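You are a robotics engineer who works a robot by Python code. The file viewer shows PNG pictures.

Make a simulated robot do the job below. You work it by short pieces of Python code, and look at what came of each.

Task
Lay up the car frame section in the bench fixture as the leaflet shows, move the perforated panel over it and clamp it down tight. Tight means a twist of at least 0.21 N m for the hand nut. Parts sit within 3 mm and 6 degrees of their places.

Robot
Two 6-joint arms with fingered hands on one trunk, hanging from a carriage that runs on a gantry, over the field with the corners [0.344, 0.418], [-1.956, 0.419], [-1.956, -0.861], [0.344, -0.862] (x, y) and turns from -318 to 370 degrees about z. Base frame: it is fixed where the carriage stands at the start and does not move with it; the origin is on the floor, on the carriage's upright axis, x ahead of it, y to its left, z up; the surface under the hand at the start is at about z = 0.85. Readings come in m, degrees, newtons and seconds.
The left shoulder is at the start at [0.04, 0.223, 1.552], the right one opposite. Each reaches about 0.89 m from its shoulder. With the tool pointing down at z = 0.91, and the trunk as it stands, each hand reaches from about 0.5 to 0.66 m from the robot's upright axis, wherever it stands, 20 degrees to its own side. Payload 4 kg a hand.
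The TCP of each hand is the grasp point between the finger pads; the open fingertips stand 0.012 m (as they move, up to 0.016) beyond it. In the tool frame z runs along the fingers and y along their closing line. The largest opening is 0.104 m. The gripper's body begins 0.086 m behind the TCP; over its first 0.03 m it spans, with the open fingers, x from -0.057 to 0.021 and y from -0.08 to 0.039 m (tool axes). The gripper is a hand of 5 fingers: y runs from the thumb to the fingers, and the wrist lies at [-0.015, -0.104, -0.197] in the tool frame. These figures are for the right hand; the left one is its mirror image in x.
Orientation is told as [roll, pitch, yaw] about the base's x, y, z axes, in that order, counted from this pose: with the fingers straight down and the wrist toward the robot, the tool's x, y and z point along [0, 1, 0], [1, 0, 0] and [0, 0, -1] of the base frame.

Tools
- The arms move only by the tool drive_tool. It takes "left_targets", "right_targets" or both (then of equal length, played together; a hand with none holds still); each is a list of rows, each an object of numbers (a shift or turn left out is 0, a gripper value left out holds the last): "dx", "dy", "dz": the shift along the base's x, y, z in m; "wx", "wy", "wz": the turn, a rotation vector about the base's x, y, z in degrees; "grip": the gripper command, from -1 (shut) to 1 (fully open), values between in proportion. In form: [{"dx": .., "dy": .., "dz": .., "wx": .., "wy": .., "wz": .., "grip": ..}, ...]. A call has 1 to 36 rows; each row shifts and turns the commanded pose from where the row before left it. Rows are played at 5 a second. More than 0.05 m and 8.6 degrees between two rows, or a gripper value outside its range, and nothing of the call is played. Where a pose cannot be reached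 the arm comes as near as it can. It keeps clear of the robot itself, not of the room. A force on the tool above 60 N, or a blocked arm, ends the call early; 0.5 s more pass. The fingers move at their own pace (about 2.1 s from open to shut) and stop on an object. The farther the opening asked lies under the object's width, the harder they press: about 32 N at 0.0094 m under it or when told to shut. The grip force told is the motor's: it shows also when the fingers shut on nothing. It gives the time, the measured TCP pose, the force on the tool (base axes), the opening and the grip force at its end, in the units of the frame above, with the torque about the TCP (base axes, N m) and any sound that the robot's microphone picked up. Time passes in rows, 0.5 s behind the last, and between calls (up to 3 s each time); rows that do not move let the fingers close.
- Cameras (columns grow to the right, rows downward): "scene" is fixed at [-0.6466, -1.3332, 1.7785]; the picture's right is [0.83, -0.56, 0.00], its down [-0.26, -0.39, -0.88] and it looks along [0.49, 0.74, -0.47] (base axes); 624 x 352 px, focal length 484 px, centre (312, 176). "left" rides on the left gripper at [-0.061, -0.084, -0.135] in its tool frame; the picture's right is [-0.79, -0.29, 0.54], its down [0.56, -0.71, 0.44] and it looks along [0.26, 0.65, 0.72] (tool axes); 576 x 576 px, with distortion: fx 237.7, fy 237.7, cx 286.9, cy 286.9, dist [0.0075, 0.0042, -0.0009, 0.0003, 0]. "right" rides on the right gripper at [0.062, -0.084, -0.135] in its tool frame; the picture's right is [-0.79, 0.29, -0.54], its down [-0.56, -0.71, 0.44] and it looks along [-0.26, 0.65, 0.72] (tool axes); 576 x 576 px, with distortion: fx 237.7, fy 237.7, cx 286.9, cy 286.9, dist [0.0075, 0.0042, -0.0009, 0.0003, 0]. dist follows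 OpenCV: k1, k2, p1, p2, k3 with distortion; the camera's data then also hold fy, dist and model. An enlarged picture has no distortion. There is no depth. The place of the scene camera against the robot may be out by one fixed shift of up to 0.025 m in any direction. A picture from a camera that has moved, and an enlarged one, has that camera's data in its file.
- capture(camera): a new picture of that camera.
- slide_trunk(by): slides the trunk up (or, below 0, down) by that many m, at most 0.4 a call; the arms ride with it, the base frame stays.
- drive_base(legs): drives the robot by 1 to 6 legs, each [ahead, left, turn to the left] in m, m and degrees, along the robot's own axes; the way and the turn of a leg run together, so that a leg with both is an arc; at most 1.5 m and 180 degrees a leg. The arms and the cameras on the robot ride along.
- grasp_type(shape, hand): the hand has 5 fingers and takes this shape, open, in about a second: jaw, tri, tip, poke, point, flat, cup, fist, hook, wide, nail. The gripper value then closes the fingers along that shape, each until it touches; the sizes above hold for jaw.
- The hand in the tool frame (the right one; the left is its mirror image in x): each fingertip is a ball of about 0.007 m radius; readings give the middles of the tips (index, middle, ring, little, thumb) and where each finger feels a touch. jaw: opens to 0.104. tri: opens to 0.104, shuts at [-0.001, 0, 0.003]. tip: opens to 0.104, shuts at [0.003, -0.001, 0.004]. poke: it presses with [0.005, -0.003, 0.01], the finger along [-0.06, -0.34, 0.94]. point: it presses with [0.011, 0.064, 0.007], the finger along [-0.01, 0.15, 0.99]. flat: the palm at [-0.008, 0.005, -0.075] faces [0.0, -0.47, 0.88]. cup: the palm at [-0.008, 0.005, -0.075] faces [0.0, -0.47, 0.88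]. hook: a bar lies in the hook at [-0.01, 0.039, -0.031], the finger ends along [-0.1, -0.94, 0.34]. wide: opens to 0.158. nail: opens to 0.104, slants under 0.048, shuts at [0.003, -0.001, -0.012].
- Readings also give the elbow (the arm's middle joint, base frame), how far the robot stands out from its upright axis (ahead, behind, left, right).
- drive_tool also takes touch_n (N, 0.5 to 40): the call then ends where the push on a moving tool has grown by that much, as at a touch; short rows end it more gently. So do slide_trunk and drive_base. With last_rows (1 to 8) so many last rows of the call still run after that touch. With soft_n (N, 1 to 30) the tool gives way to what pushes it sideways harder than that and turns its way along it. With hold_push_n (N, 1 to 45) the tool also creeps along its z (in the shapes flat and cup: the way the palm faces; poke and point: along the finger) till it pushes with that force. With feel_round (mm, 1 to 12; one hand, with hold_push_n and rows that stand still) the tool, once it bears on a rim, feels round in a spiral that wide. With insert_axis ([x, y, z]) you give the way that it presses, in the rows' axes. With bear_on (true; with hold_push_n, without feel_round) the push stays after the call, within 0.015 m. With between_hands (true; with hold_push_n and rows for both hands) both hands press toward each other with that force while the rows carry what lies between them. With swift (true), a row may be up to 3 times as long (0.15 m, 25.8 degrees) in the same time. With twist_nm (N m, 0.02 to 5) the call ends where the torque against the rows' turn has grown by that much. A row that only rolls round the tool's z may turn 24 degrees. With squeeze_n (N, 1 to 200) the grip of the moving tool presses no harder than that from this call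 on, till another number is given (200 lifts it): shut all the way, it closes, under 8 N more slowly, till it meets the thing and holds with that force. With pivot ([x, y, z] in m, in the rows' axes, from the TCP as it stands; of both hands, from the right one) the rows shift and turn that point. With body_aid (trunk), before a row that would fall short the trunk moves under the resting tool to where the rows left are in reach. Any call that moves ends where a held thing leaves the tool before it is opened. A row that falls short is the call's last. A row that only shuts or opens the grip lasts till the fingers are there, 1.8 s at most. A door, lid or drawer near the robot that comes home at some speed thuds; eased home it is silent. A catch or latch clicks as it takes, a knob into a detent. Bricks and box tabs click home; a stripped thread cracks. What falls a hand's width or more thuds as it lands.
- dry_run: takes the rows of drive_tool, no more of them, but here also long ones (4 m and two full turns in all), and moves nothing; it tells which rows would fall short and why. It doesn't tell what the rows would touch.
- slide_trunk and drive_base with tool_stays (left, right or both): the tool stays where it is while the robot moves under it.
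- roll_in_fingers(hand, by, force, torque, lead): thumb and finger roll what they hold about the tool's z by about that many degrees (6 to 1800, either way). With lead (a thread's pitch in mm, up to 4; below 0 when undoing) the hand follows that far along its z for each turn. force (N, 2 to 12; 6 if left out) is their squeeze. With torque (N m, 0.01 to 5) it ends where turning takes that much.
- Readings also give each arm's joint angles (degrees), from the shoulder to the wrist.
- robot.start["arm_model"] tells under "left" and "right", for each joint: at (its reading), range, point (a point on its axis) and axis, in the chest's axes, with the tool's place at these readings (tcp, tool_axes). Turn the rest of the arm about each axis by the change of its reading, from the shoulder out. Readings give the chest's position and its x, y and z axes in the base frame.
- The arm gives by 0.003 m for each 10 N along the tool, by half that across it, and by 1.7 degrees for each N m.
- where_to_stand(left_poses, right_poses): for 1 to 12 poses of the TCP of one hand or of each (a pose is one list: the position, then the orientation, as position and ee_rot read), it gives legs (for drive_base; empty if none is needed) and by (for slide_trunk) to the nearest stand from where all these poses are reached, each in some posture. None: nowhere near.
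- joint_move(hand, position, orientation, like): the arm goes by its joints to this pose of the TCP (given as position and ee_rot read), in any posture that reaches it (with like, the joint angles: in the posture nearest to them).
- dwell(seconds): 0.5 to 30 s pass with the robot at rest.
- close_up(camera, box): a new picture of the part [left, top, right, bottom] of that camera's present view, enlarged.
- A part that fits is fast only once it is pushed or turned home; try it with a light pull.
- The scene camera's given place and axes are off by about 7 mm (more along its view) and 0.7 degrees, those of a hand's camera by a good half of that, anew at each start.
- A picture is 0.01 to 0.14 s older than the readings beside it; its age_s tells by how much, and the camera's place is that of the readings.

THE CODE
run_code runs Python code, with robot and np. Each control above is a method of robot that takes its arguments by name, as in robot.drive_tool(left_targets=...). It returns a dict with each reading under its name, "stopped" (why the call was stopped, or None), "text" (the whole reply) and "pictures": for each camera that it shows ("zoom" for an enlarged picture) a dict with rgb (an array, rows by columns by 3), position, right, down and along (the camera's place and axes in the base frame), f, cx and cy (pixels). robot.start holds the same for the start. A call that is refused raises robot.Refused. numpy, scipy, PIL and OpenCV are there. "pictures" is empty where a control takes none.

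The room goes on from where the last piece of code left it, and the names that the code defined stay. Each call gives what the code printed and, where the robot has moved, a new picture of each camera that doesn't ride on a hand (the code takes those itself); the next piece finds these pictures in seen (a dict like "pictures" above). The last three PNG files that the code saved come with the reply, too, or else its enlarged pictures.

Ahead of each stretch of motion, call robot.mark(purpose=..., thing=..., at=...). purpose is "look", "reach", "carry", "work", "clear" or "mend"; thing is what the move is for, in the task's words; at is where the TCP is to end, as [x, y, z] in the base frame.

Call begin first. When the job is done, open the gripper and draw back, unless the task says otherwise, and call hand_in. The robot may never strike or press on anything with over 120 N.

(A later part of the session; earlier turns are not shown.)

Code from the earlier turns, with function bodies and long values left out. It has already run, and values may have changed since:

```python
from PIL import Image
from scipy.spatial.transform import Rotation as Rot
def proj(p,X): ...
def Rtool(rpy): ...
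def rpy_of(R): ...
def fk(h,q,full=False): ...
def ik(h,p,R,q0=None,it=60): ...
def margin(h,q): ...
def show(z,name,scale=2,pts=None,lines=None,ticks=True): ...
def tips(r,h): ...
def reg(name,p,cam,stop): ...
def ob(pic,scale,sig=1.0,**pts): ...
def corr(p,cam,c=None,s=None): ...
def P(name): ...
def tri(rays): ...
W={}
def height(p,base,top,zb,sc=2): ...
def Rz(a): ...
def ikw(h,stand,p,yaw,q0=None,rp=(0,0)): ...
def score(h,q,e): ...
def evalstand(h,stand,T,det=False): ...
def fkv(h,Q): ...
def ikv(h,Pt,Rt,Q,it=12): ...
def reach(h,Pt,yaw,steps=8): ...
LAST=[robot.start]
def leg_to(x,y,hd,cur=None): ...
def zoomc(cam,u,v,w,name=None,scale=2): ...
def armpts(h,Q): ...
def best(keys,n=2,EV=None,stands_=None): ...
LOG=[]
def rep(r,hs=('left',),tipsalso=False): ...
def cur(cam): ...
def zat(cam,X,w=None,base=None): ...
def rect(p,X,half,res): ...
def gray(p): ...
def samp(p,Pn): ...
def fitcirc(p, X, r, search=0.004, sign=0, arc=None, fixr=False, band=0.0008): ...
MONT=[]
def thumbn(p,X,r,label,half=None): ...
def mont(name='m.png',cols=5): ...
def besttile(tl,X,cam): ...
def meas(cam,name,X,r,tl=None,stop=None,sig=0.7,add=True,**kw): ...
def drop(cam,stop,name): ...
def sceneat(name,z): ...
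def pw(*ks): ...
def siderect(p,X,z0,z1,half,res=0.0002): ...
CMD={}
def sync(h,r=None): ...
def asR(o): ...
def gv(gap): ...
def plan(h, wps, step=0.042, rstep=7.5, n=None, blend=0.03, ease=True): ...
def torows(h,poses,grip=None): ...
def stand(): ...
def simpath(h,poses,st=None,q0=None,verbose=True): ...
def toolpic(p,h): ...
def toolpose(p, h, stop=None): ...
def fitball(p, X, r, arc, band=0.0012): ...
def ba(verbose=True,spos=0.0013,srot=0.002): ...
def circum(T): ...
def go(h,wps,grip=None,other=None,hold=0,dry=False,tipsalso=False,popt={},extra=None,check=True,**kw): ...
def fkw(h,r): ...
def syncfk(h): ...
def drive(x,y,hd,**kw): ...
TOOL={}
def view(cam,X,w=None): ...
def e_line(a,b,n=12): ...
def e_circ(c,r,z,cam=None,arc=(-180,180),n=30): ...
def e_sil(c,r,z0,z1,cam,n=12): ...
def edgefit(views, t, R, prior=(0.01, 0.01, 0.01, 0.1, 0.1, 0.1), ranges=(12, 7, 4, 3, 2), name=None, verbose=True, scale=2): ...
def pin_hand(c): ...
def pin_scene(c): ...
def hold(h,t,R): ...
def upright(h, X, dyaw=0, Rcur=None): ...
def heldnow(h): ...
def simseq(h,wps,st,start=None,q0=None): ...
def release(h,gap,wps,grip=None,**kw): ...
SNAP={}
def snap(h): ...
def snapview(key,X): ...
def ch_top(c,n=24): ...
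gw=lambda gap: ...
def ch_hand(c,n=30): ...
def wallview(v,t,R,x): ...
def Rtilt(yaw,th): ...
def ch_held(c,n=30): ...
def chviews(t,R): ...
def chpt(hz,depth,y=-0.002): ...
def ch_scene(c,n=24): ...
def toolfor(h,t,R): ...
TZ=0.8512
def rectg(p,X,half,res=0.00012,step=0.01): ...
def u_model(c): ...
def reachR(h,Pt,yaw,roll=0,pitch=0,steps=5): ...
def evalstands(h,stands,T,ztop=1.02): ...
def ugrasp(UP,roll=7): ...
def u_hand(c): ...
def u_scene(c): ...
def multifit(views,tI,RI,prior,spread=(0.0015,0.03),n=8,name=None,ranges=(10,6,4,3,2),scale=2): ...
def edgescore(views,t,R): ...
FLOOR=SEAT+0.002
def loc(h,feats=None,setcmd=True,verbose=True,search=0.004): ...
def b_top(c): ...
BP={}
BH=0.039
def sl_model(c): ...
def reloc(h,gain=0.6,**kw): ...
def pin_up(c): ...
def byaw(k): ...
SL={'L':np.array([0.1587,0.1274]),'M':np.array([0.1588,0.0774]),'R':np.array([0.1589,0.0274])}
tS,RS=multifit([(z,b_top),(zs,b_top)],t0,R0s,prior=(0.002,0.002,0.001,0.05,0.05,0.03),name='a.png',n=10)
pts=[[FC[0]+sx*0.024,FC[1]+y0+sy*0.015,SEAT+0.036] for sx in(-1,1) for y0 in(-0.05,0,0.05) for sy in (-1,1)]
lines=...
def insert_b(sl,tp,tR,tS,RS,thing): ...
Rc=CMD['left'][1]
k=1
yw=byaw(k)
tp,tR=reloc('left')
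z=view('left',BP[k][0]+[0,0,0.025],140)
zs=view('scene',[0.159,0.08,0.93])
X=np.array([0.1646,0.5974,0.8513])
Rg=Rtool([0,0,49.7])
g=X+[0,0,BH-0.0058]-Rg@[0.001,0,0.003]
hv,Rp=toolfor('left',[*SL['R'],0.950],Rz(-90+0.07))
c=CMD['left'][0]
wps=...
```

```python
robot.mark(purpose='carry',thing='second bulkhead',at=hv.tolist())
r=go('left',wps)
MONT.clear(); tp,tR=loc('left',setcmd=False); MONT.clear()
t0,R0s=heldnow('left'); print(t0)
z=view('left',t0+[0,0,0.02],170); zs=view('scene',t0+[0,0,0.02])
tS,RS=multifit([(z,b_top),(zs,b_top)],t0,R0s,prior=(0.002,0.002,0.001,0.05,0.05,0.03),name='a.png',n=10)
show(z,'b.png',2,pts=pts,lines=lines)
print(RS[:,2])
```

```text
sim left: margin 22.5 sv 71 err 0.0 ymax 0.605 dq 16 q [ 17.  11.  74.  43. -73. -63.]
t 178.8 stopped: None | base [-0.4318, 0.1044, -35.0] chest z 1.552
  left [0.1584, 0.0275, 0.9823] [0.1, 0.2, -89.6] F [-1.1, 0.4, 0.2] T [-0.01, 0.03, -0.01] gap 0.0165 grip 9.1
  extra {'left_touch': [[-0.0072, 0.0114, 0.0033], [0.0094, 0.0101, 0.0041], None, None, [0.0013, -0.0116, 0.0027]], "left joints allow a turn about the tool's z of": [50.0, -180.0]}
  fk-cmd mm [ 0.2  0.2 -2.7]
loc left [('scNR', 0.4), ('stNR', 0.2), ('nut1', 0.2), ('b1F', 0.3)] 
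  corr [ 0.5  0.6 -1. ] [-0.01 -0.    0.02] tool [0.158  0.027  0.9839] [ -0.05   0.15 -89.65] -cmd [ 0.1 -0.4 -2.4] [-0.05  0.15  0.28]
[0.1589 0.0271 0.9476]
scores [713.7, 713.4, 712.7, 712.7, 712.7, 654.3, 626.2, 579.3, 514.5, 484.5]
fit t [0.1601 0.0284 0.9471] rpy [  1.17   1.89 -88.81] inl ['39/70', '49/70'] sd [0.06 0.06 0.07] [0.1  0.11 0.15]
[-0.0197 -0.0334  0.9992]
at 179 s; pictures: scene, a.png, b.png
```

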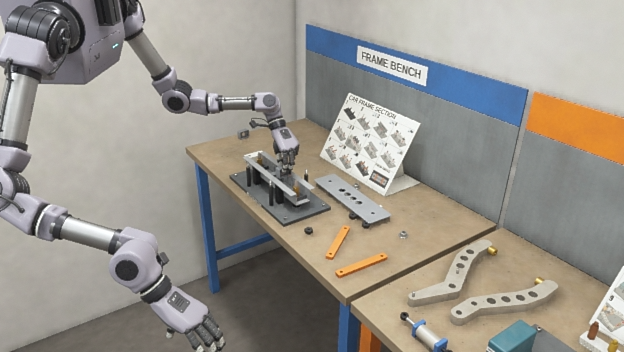

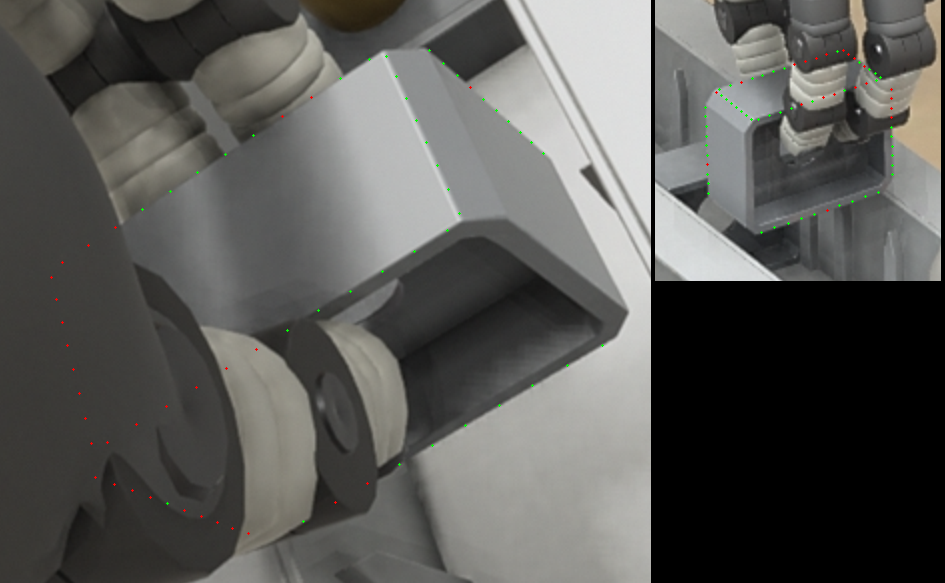

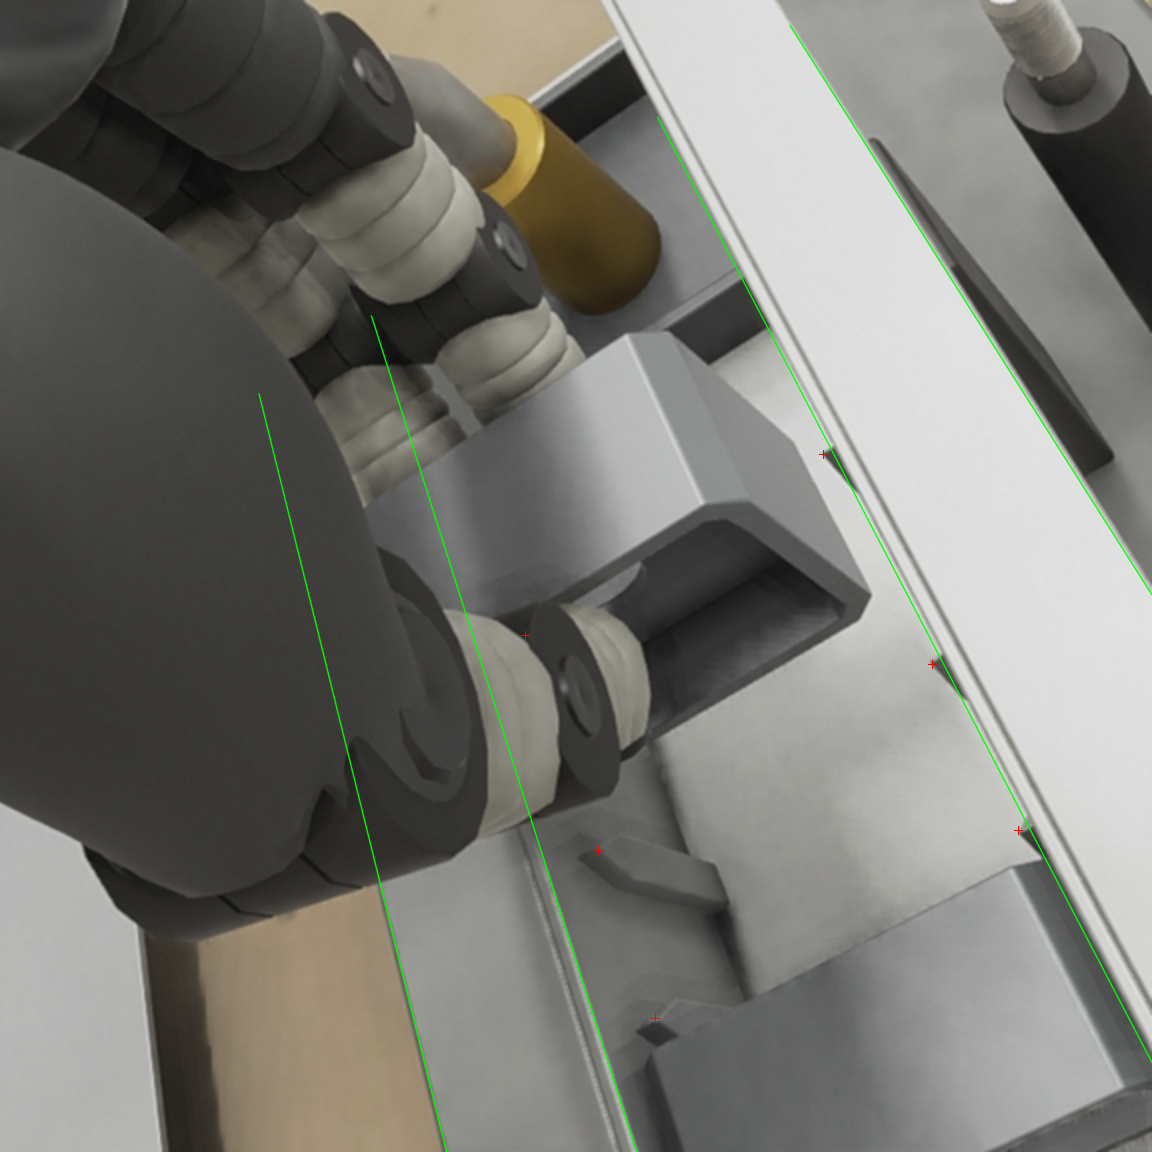

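```python
RS_=Rot.from_euler('xyz',[0.45,1.6,-88.8],degrees=True).as_matrix()
r=insert_b('R',tp,tR,np.array([0.1598,0.0282,0.9471]),RS_,'second bulkhead')
```

```text
held [ 0.0019 -0.0011  0.0368] axis in tool [-0.0084  0.0254 -0.9996]
[0.1573 0.0272 0.9818] [0.1573 0.0272 0.9348] [ -0.4807  -1.4563 -90.7688]
sim left: margin 21.9 sv 81 err 0.0 ymax 0.333 dq 2 q [ 21.  11.  59.  48. -65. -73.]
t 181.6 stopped: None | base [-0.4318, 0.1044, -35.0] chest z 1.5521
  left [0.1568, 0.0279, 0.9363] [-0.4, -1.4, -90.7] F [-0.6, 0.6, 2.5] T [0.03, 0.0, -0.02] gap 0.0161 grip 8.9
  extra {'left_touch': [[-0.0072, 0.0099, 0.004], [0.01, 0.0095, 0.0037], None, None, [-0.0002, -0.0121, 0.0033]], "left joints allow a turn about the tool's z of": [30.0, -160.0]}
  fk-cmd mm [-0.6 -1.1  2.1]
seat TCP z expected 0.9367932903859129
at 182 s; pictures: scene, a.png, b.png
```

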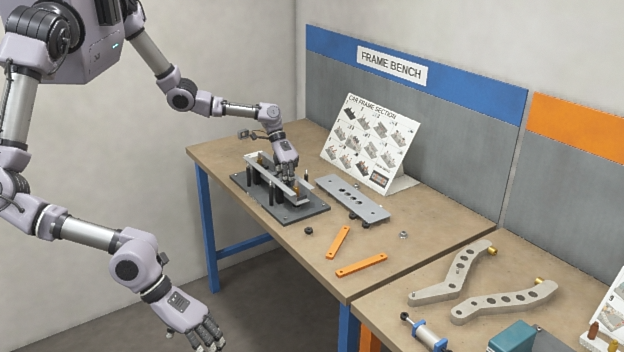

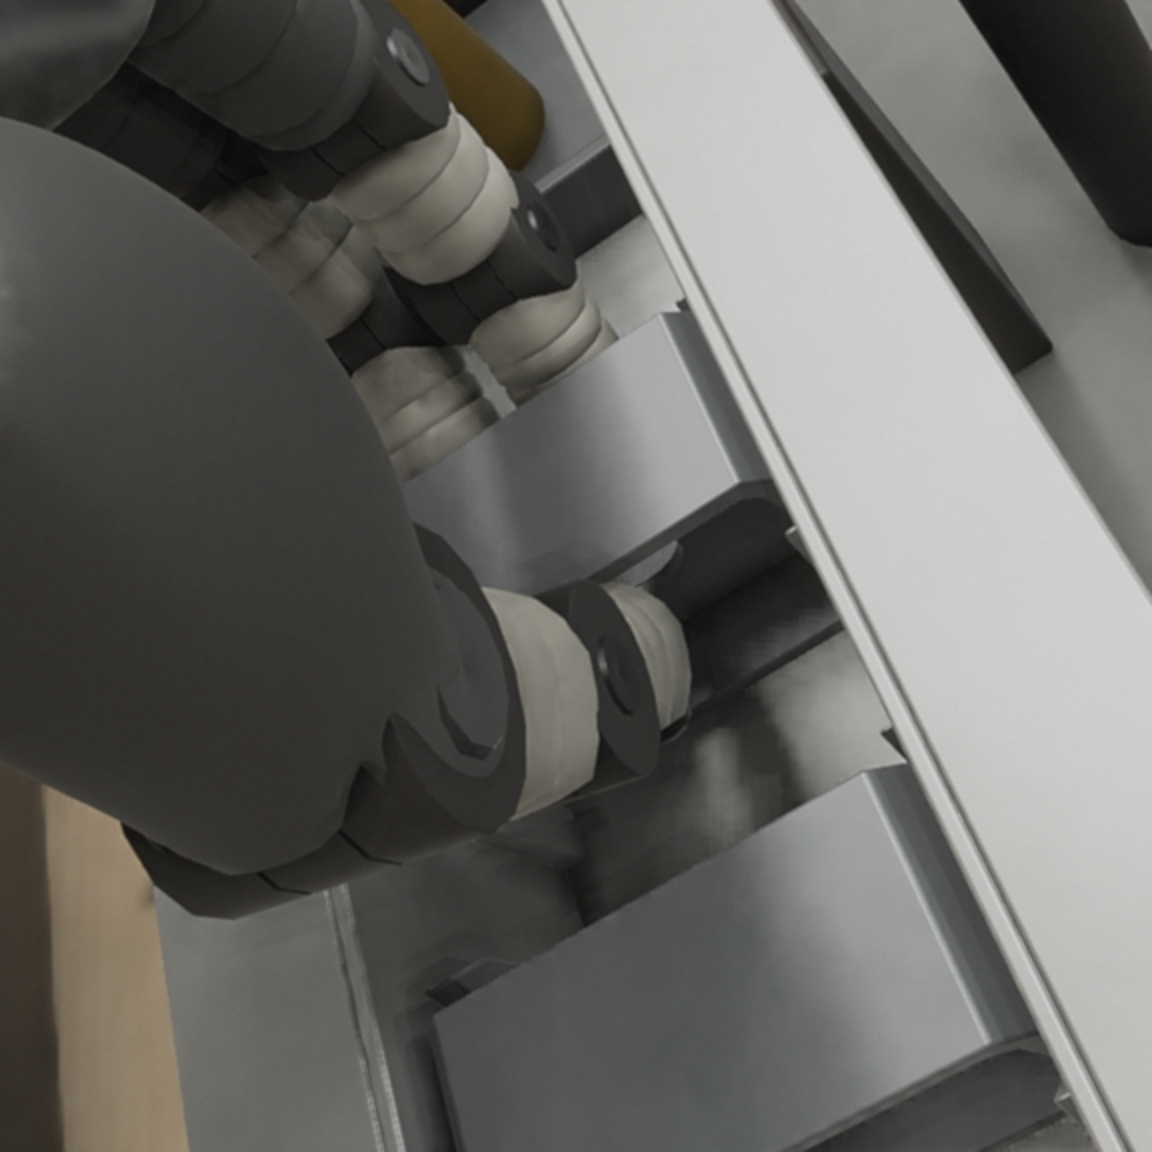

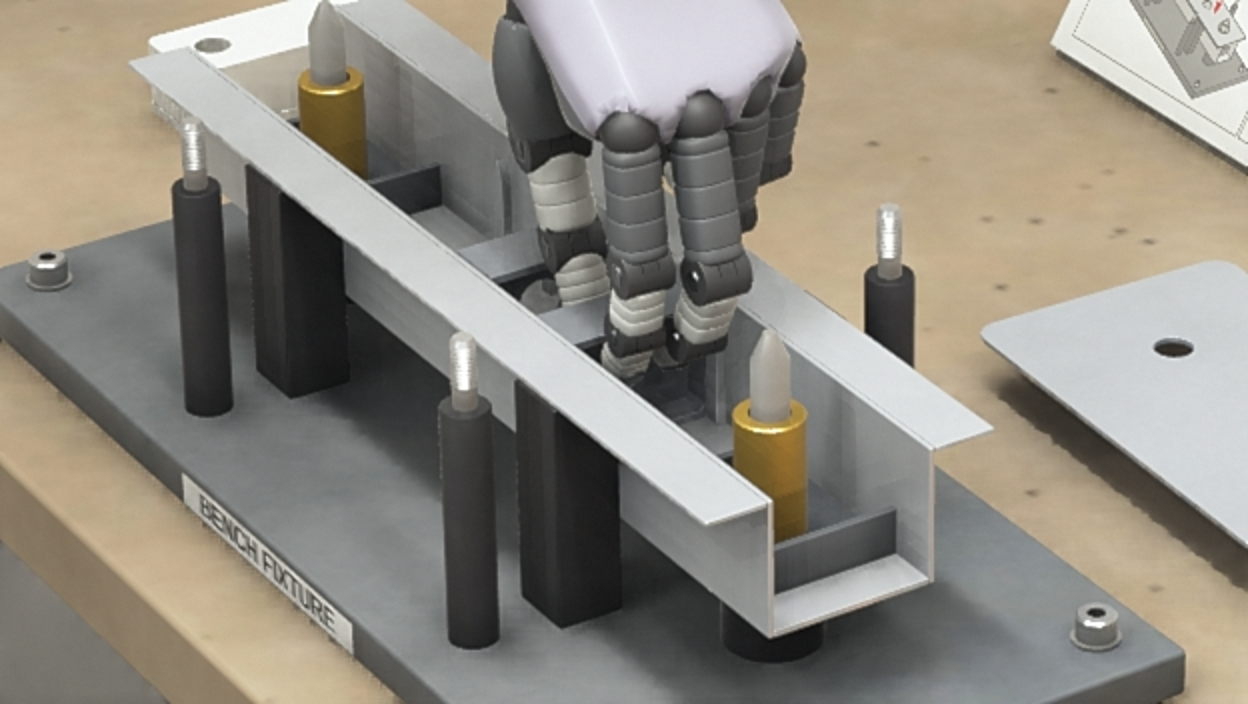

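```python
zs=view('scene',[0.354,-0.05,0.87]); show(zs,'a.png',2)
zs2=view('scene',[0.354,-0.2,0.87]); show(zs2,'b.png',2)
p=robot.capture(camera='left')['pictures']['left']; show(p,'c.png',2)
print({k:np.round(v,4) for k,v in W.items()})
```

```text
{'t0r0': array([ 0.6497, -0.4137,  1.1137]), 't0r1': array([ 0.6505, -0.4353,  1.1127]), 't0r2': array([ 0.6505, -0.4564,  1.117 ]), 't0r3': array([ 0.6464, -0.4798,  1.1356]), 't0r4': array([ 0.533 , -0.4251,  1.1147]), 't0l0': array([0.4139, 0.397 , 1.0977]), 't0l2': array([0.4147, 0.4394, 1.0997]), 't0l3': array([0.4107, 0.4629, 1.1183]), 't0l4': array([0.2966, 0.4081, 1.0988]), 'pinA': array([0.2484, 0.3776, 0.9562]), 'pinB': array([0.1985, 0.3774, 0.9562]), 'ch_n_out': array([0.3497, 0.4458, 0.8964]), 'ch_n_in': array([0.3723, 0.4439, 0.8964]), 'ch_f_in': array([0.4267, 0.4392, 0.8964]), 'ch_f_out': array([0.449 , 0.4367, 0.8964]), 'leafL': array([0.4774, 0.2515, 0.8545]), 'bossR': array([ 0.1589, -0.0575,  0.8939]), 'scNL': array([0.0785, 0.2673, 0.8753]), 'scFR': array([ 0.2389, -0.1124,  0.8753]), 'stFR': array([ 0.234 , -0.0076,  0.9683]), 'stNL': array([0.0838, 0.1623, 0.9683]), 'stFL': array([0.2338, 0.1624, 0.9683]), 'cNL': array([0.0593, 0.2855, 0.8645]), 'cFR': array([ 0.2583, -0.1316,  0.8645]), 'postNL': array([0.1071, 0.1733, 0.9418]), 'leafR': array([ 0.4813, -0.1694,  0.8542]), 'pnL': array([0.3596, 0.0142, 0.8717]), 'pnR': array([ 0.3479, -0.2556,  0.8717]), 'pn1': array([ 0.356 , -0.0683,  0.8717]), 'pn4': array([ 0.3515, -0.1732,  0.8717]), 'col1': array([ 0.4396, -0.0511,  0.8639]), 'col2': array([ 0.3647, -0.3923,  0.8639]), 'nut2': array([ 0.2875, -0.22  ,  0.8678]), 'nut3': array([ 0.2905, -0.2881,  0.8678]), 'b1F': array([ 0.2202, -0.2652,  0.8618]), 'b1N': array([ 0.0967, -0.3504,  0.8618]), 'b2F':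 array([ 0.222 , -0.4465,  0.8618]), 'b2N': array([ 0.0723, -0.4377,  0.8618]), 'bossL': array([0.1586, 0.2124, 0.8939]), 'scFL': array([0.2385, 0.2675, 0.8753]), 'scNR': array([ 0.0792, -0.1128,  0.8753]), 'nut1': array([ 0.1101, -0.2097,  0.8678]), 'stNR': array([ 0.084 , -0.0077,  0.9683]), 'cNR': array([ 0.0602, -0.134 ,  0.8645]), 't2l0': array([-0.0078,  0.0239,  0.0045]), 't2l1': array([0.0102, 0.0243, 0.0048]), 't2s4': array([0.2322, 0.3976, 0.9811]), 't2s0': array([0.2615, 0.3573, 0.9797]), 't1s4': array([0.1269, 0.2947, 1.0985]), 't1s0': array([0.2226, 0.2263, 1.0968]), 't0h0': array([-0.0111,  0.0578,  0.0036]), 't0h1': array([0.0097, 0.0586, 0.0039]), 's1': array([0.0816, 0.5342, 0.8902]), 's2': array([0.1027, 0.4901, 0.8902])}
at 182 s; pictures: a.png, b.png, c.png
```

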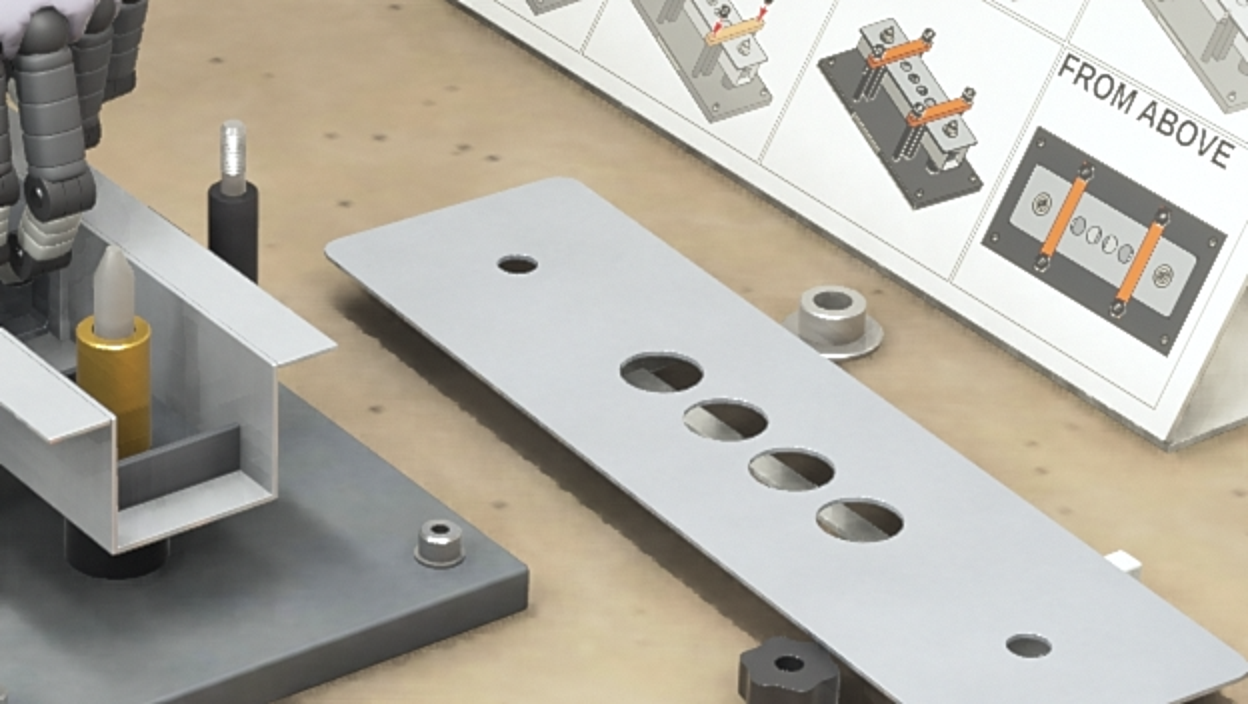

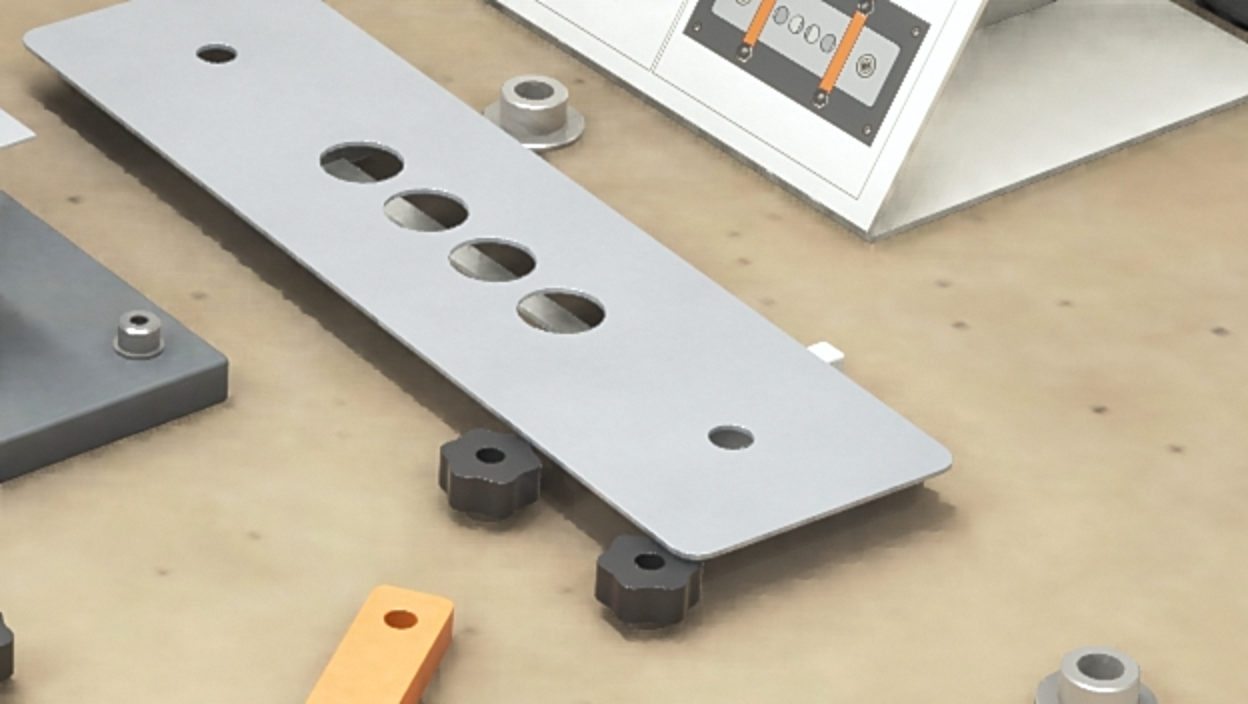

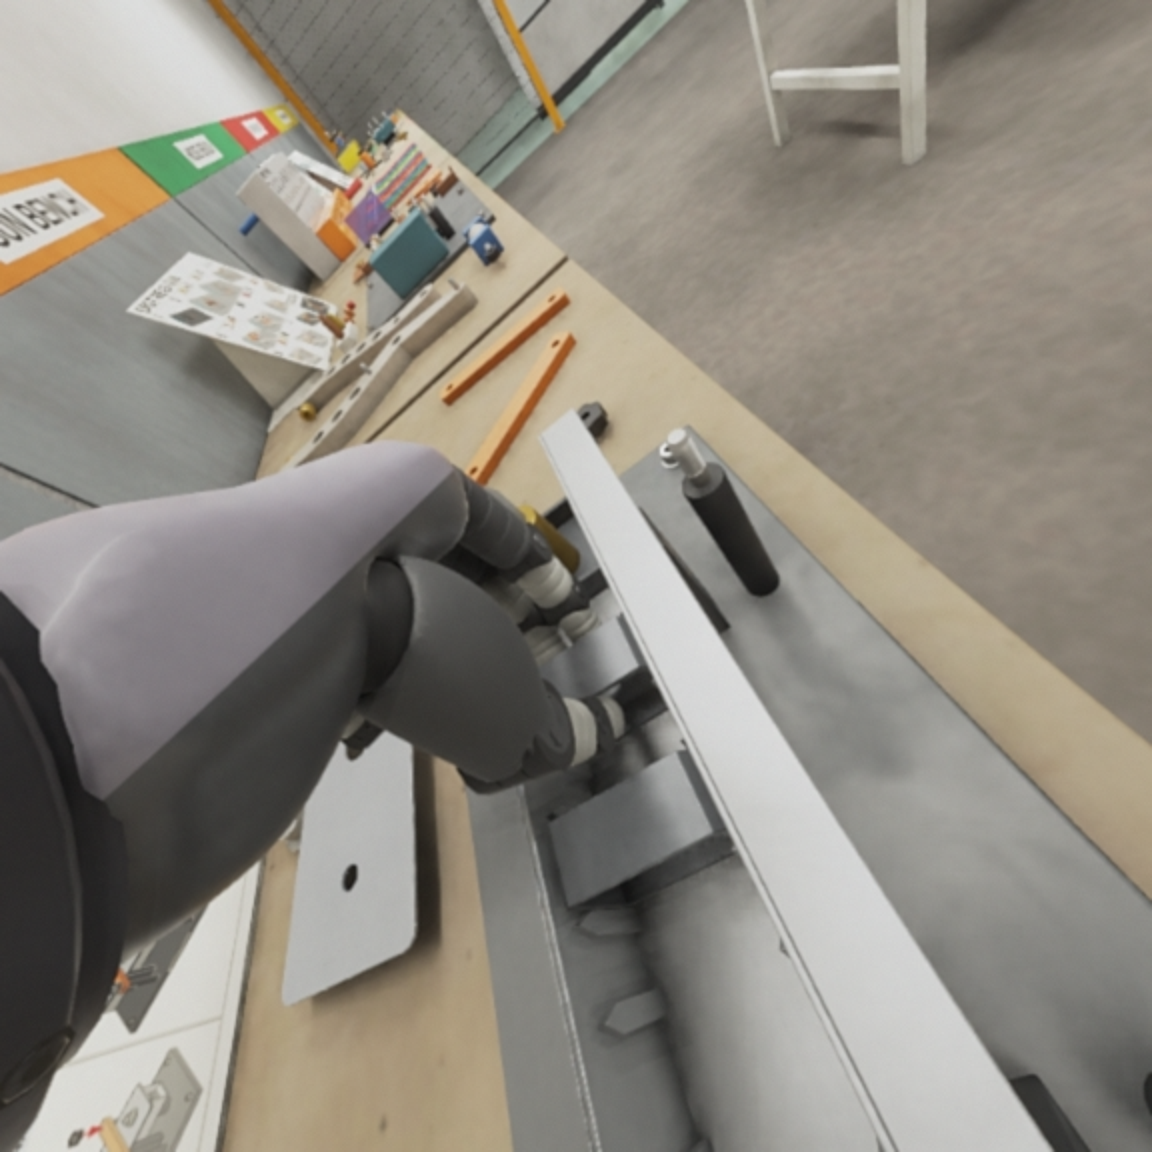

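```python
for i,l in enumerate(LOG):
    if 30<l['time_s']<85 and (l['left_finger_gap']>0.06):
        print(i,l['time_s'],l['left_shape'],l['left_position'],l['left_ee_rot'],'F',l['left_force'],'gap',l['left_finger_gap'],'grip',l['left_grip_force'],l['stopped'])
        print('    tips',l['left_fingertips']); print('    touch',l.get('left_touch'))
```

```text
16 38.4 wide [0.1579, 0.212, 0.9986] [0.9, -2.6, 6.1] F [0.0, -0.2, -0.1] gap 0.1465 grip 0.1 None
    tips [[-0.0148, 0.0845, -0.0157], [0.0098, 0.0827, -0.0121], [0.0334, 0.0789, -0.0152], [0.058, 0.0676, -0.0305], [0.0003, -0.0826, -0.0128]]
    touch None
17 40.5 wide [0.383, 0.2621, 0.9316] [0.0, 0.0, -5.1] F [-0.4, 0.2, -0.1] gap 0.1217 grip 0.1 None
    tips [[-0.0125, 0.0676, -0.0018], [0.01, 0.068, -0.001], [0.0319, 0.0688, -0.0044], [0.0565, 0.0635, -0.024], [0.0, -0.0678, -0.0032]]
    touch None
18 43.6 wide [0.3831, 0.259, 0.8925] [-0.1, 0.4, -5.1] F [0.2, -1.2, 4.0] gap 0.0937 grip 30.1 None
    tips [[-0.0119, 0.0554, 0.0039], [0.0095, 0.051, 0.0034], [0.0313, 0.0541, 0.0003], [0.0533, 0.048, -0.0156], [0.0012, -0.056, 0.0022]]
    touch [[-0.0111, 0.0498, -0.0038], [0.0104, 0.0502, -0.0016], [0.0319, 0.05, -0.0019], None, [0.0001, -0.0497, -0.0029]]
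20 47.6 wide [0.3462, 0.264, 0.9837] [0.1, -12.9, -10.1] F [-0.8, 0.1, 0.4] gap 0.125 grip 0.1 None
    tips [[-0.0124, 0.0677, -0.0028], [0.0104, 0.0693, -0.0015], [0.0325, 0.0696, -0.0058], [0.0568, 0.062, -0.0234], [0.0, -0.0706, -0.0044]]
    touch None
21 48.9 wide [0.3465, 0.2624, 0.9227] [0.1, -12.9, -10.1] F [0.2, 0.0, 0.3] gap 0.1252 grip 0.1 None
    tips [[-0.0117, 0.0693, -0.0043], [0.0109, 0.0699, -0.0019], [0.032, 0.07, -0.0062], [0.057, 0.0636, -0.0239], [0.0, -0.0706, -0.0044]]
    touch None
22 51.6 wide [0.3448, 0.2643, 0.8772] [-0.1, -13.4, -10.1] F [-3.7, -0.6, 3.8] gap 0.0968 grip 31.9 None
    tips [[-0.0109, 0.0618, 0.001], [0.0095, 0.0586, 0.0038], [0.0312, 0.0614, -0.0013], [0.0537, 0.0505, -0.0156], [0.0005, -0.0485, 0.005]]
    touch [[-0.0114, 0.0569, -0.0051], [0.0106, 0.0553, -0.0041], [0.0312, 0.0569, -0.0053], None, [-0.0022, -0.0394, -0.0278]]
23 53.3 wide [0.3452, 0.2645, 0.8836] [0.1, -12.9, -10.0] F [-0.2, -1.0, -0.8] gap 0.065 grip 0.1 stopped in row 6 (left hand): the held thing left the tool; the commanded pose is now the measured one
    tips [[-0.0094, 0.0389, 0.0045], [0.0098, 0.0387, 0.0042], [0.0289, 0.039, 0.0014], [0.0504, 0.0401, -0.0117], [-0.0007, -0.043, 0.0036]]
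    touch None
24 55.7 wide [0.3184, 0.2525, 0.9667] [-0.1, 24.7, -8.6] F [0.5, 0.4, 0.5] gap 0.0828 grip 0.0 None
    tips [[-0.0106, 0.0474, 0.0044], [0.0101, 0.0494, 0.0043], [0.0294, 0.0495, -0.0001], [0.0527, 0.0459, -0.0145], [0.0002, -0.0509, 0.0036]]
    touch None
25 56.6 tri [0.3186, 0.2527, 0.9668] [0.0, 24.6, -8.6] F [-0.5, 0.2, 0.5] gap 0.1018 grip 0.1 None
    tips [[-0.0107, 0.0578, 0.0026], [0.0095, 0.0594, 0.0046], [0.0256, -0.0081, -0.0512], [0.0426, -0.0098, -0.0574], [-0.0001, -0.0589, 0.0013]]
    touch None
26 58.0 tri [0.4186, 0.2508, 0.9666] [0.1, 24.9, -8.7] F [0.8, 0.0, -0.8] gap 0.1036 grip 0.2 None
    tips [[-0.0117, 0.0588, 0.0021], [0.0095, 0.0594, 0.0046], [0.026, -0.0063, -0.0544], [0.042, -0.0092, -0.0623], [-0.0001, -0.0589, 0.0013]]
    touch None
34 81.4 tri [0.2691, 0.4704, 0.8992] [7.1, -0.3, -81.9] F [0.1, 0.4, -0.6] gap 0.0681 grip 0.1 None
    tips [[-0.0089, 0.0414, 0.0034], [0.0103, 0.041, 0.0038], [0.0268, -0.007, -0.0552], [0.0417, -0.0097, -0.0614], [0.0, -0.0418, 0.0028]]
    touch None
at 182 s; pictures: none, as the robot has not moved
```

```python
def bright(z,name,gam=0.45,scale=2,crop=None):
    a=np.asarray(z['rgb']).astype(float)/255; a=(a**gam*255).clip(0,255).astype('uint8')
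    zz=dict(z); zz['rgb']=a; show(zz,name,scale)
zs=view('scene',[0.345,-0.29,0.86],70); bright(zs,'a.png')
z=view('left',[0.355,0.04,0.86],96); bright(z,'b.png')
zs=view('scene',[0.33,-0.0,0.86],70); bright(zs,'c.png')
print(list(SNAP.keys()))
```

```text
[('left', 9), ('left', 31), ('left', 36)]
at 182 s; pictures: a.png, b.png, c.png
```

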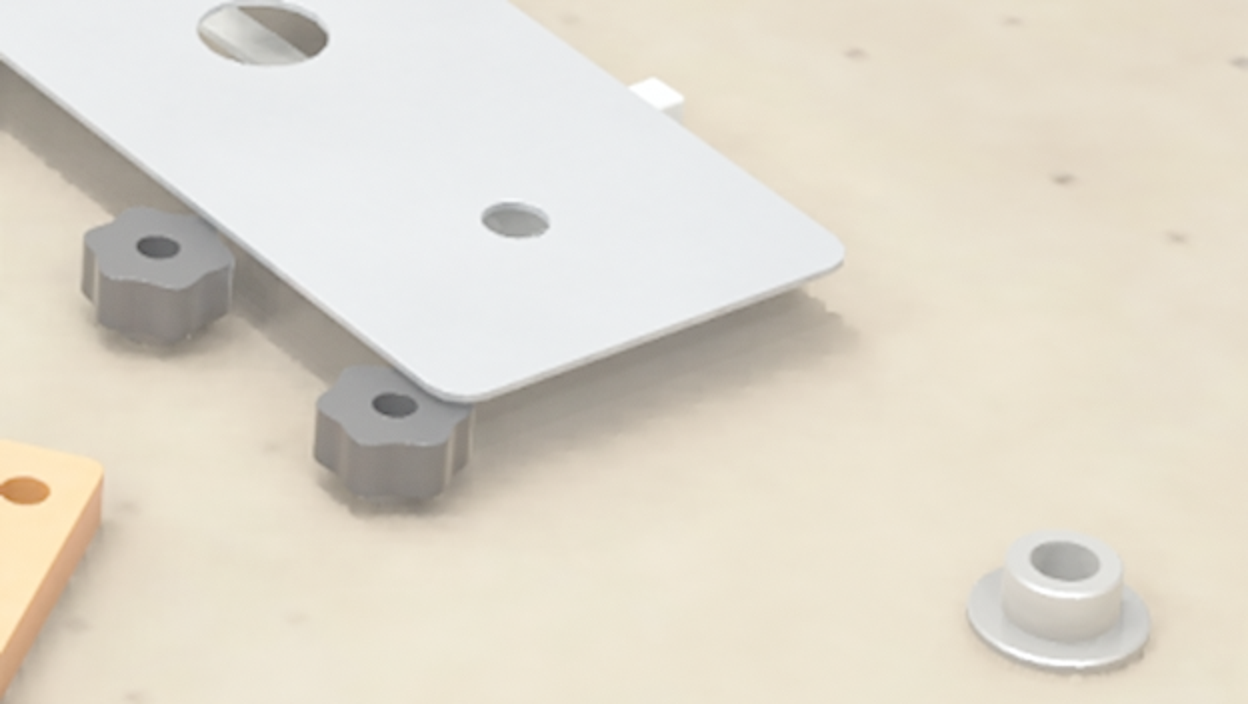

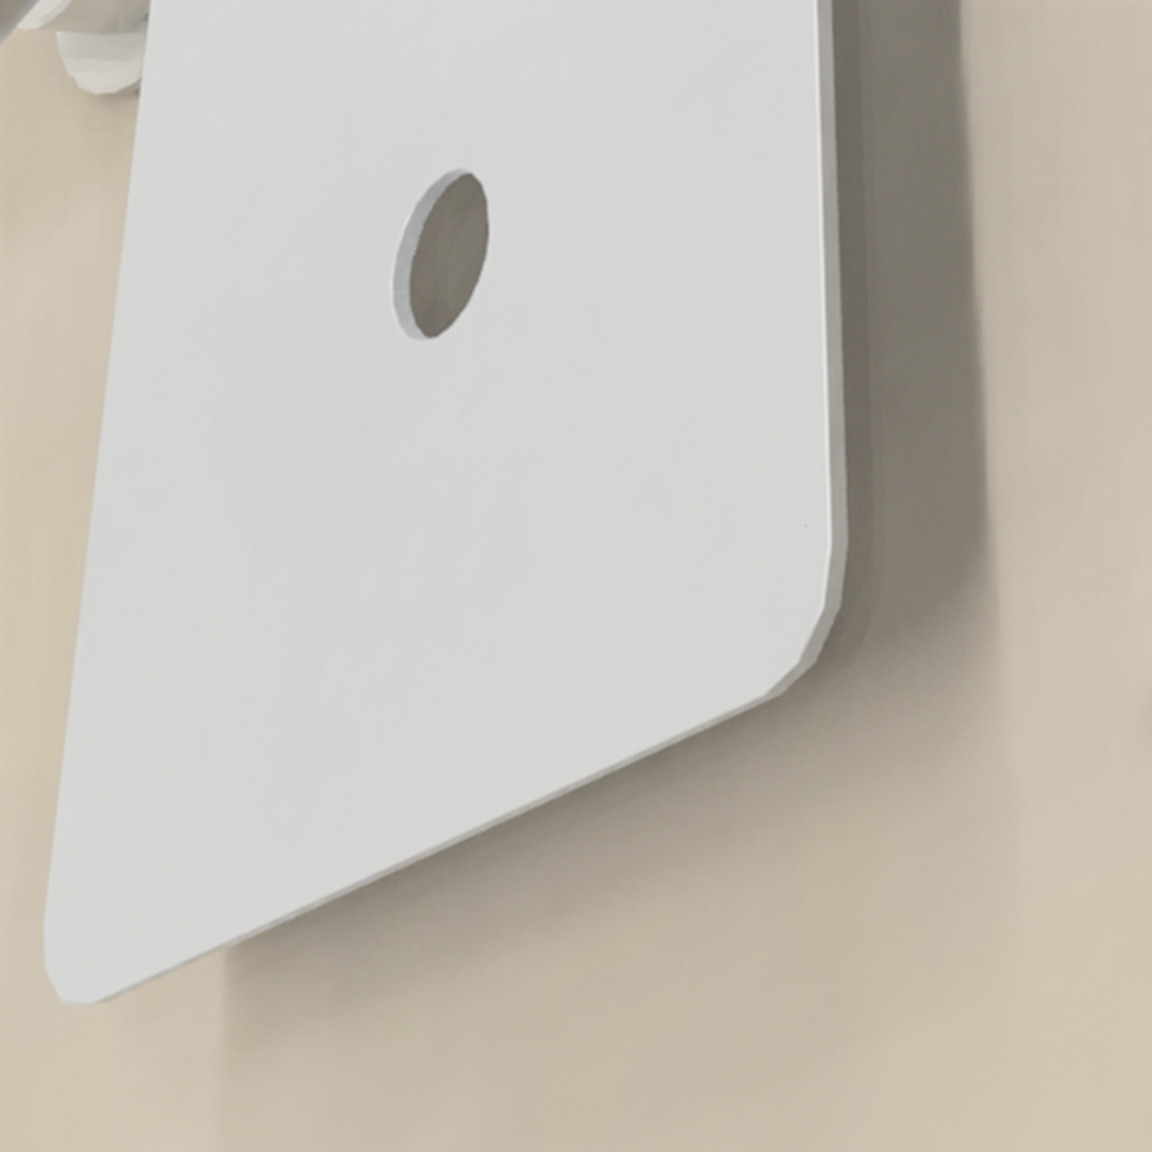

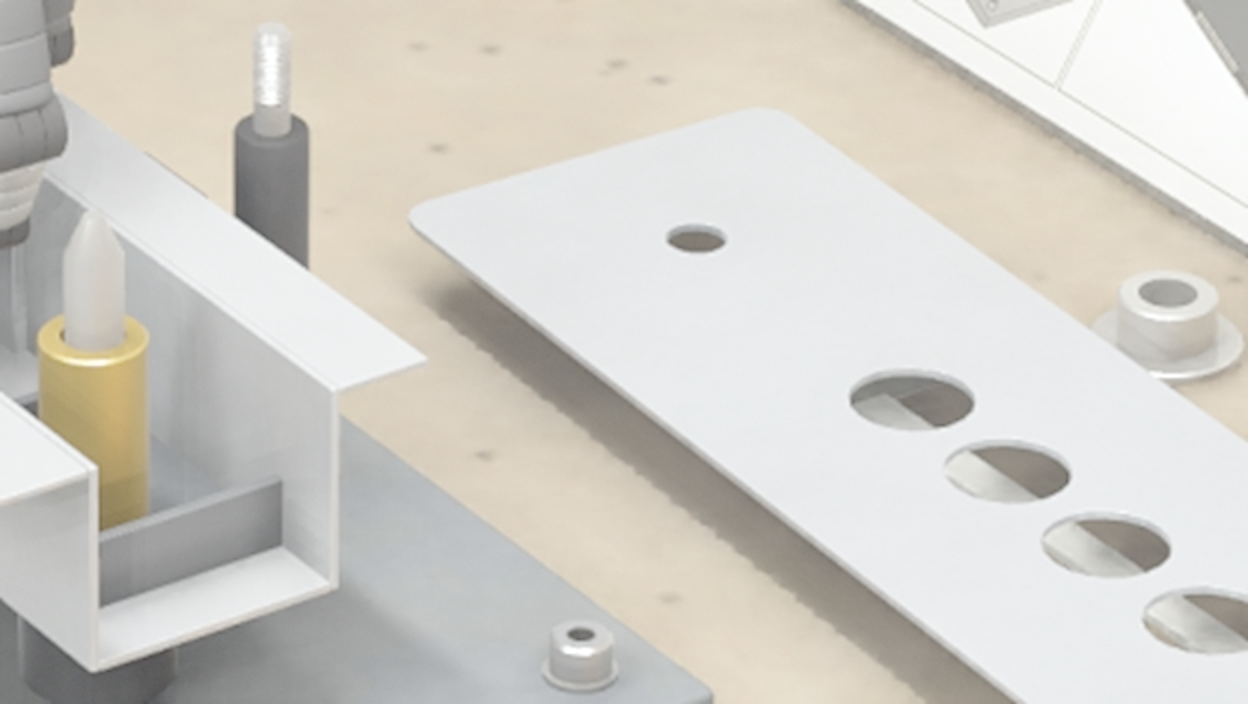

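```python
ims=[]
for key in SNAP:
    for nm in ('pnR','pn4','pn1'):
        try:
            p=snapview(key,W[nm]); uv=proj(p,W[nm])[0]; a=np.asarray(p['rgb']); h_=int(0.02*p['f']/np.linalg.norm(W[nm]-p['position']))
            u,v=int(uv[0]),int(uv[1]); cr=a[max(v-h_,0):v+h_,max(u-h_,0):u+h_]
            cr=((cr/255.)**0.45*255).astype('uint8'); ims.append(np.array(Image.fromarray(cr).resize((380,380),Image.BICUBIC))); print(key,nm,np.round(p['position'],3))
        except Exception as e: print(key,nm,e); ims.append(np.zeros((380,380,3),'uint8'))
Image.fromarray(np.vstack([np.hstack(ims[i:i+3]) for i in range(0,9,3)])).save('a.png')
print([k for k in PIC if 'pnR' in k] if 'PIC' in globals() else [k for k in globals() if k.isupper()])
```

```text
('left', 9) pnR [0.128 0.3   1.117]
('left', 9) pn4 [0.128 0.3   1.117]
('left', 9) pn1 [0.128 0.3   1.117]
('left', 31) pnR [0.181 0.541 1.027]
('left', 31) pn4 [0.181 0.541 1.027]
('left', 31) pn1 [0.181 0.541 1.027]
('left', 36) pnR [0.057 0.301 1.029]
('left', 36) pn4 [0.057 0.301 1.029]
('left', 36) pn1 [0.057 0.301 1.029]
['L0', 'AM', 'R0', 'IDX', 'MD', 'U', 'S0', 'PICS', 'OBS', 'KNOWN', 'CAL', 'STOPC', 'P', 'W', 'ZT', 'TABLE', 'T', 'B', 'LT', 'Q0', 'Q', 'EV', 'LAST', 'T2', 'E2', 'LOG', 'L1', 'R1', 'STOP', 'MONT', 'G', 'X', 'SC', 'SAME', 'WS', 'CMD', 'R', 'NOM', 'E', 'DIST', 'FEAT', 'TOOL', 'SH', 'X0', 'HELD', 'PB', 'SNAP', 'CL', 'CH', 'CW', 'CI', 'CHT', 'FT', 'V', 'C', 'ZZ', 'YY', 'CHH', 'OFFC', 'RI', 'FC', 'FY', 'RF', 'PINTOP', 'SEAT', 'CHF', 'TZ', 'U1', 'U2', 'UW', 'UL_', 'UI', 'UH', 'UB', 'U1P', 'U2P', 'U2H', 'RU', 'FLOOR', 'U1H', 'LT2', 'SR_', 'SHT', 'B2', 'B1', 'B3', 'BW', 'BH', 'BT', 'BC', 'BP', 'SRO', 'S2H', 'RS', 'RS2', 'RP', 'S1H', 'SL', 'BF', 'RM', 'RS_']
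at 182 s; pictures: a.png
```

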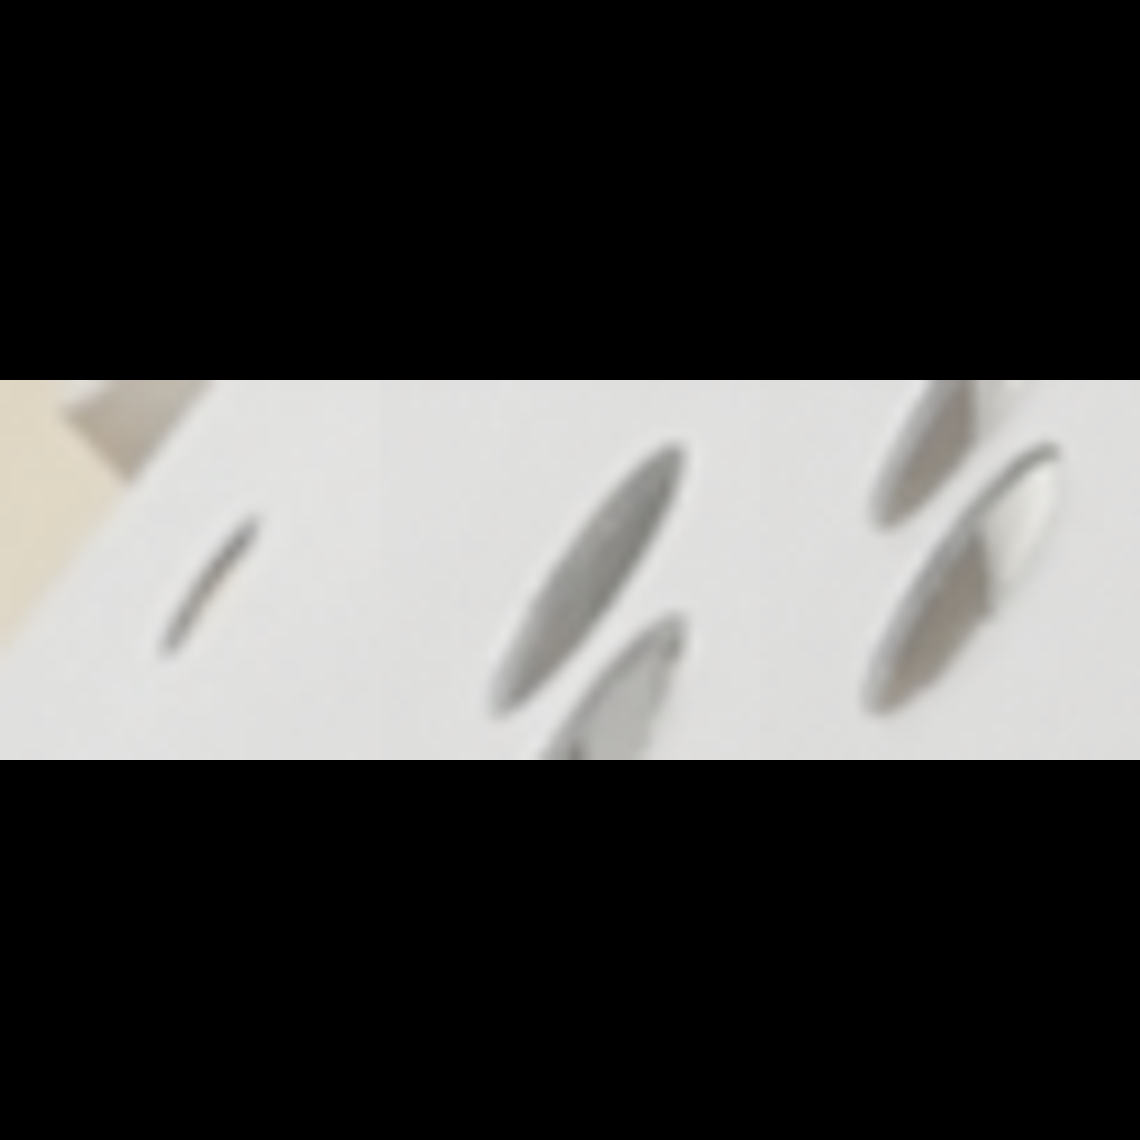

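```python
for j in robot.start['arm_model']['left']['joints'] if 'joints' in robot.start['arm_model']['left'] else robot.start['arm_model']['left'].items(): print(j)
PC=(W['pnL']+W['pnR'])/2; pa=(W['pnL']-W['pnR']); pa/=np.linalg.norm(pa); PYAW=np.degrees(np.arctan2(pa[1],pa[0]))-90; print(PC,PYAW)
```

```text
('at', [-32.86, 48.49, 0.0, 123.7, 19.95, -49.11, 33.31])
('range', [[-66.0, 170.0], [-23.0, 147.0], [0.0, 0.0], [2.0, 144.0], [-164.0, 164.0], [-115.0, 115.0], [-172.0, 172.0]])
('point', [[0.04, 0.1524, 0.0], [0.04, 0.223, 0.0], [0.0029, 0.3003, -0.0575], [-0.0583, 0.4807, -0.208], [0.0355, 0.4585, -0.2452], [0.2517, 0.4235, -0.2544], [0.2848, 0.4235, -0.2984]])
('axis', [[0.0, -1.0, 0.0], [0.84, 0.0, -0.5426], [0.0, 0.0, 0.0], [-0.4063, -0.6628, -0.629], [-0.8984, 0.4155, 0.1424], [-0.4389, -0.8356, -0.3305], [-0.6019, 0.0003, 0.7986]])
('slides', [False, False, False, False, False, False, False])
('tcp', [0.3561, 0.4084, -0.4517])
('tool_axes', [[0.0003, 1.0, -0.0001], [1.0, -0.0003, 0.0001], [0.0001, -0.0001, -1.0]])
[ 0.3537 -0.1207  0.8717] -2.4902090278007876
at 182 s; pictures: none, as the robot has not moved
```

```python
tp,tR=loc('left',setcmd=False); MONT.clear()
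zh=view('left',tp+tR@[-0.01,0.008,-0.018],130); show(zh,'a.png',2)
zs=view('scene',tp+[0,0,0.025],52); show(zs,'b.png',2)
print(LAST[0]['left_fingertips'])
```

```text
loc left [('stNR', 0.1), ('nut1', 0.4)] 
  corr [ 1.   0.7 -0.2] [-0.   -0.06  0.1 ] tool [0.1568 0.0262 0.9368] [ -0.45  -1.5  -90.79] -cmd [-0.6 -1.   2. ] [ 0.03 -0.05 -0.02]
[[-0.0068, 0.0148, 0.0045], [0.01, 0.015, 0.0037], [0.0272, -0.0037, -0.0661], [0.0424, -0.0069, -0.0704], [0.0001, -0.0167, 0.0035]]
at 182 s; pictures: a.png, b.png
```

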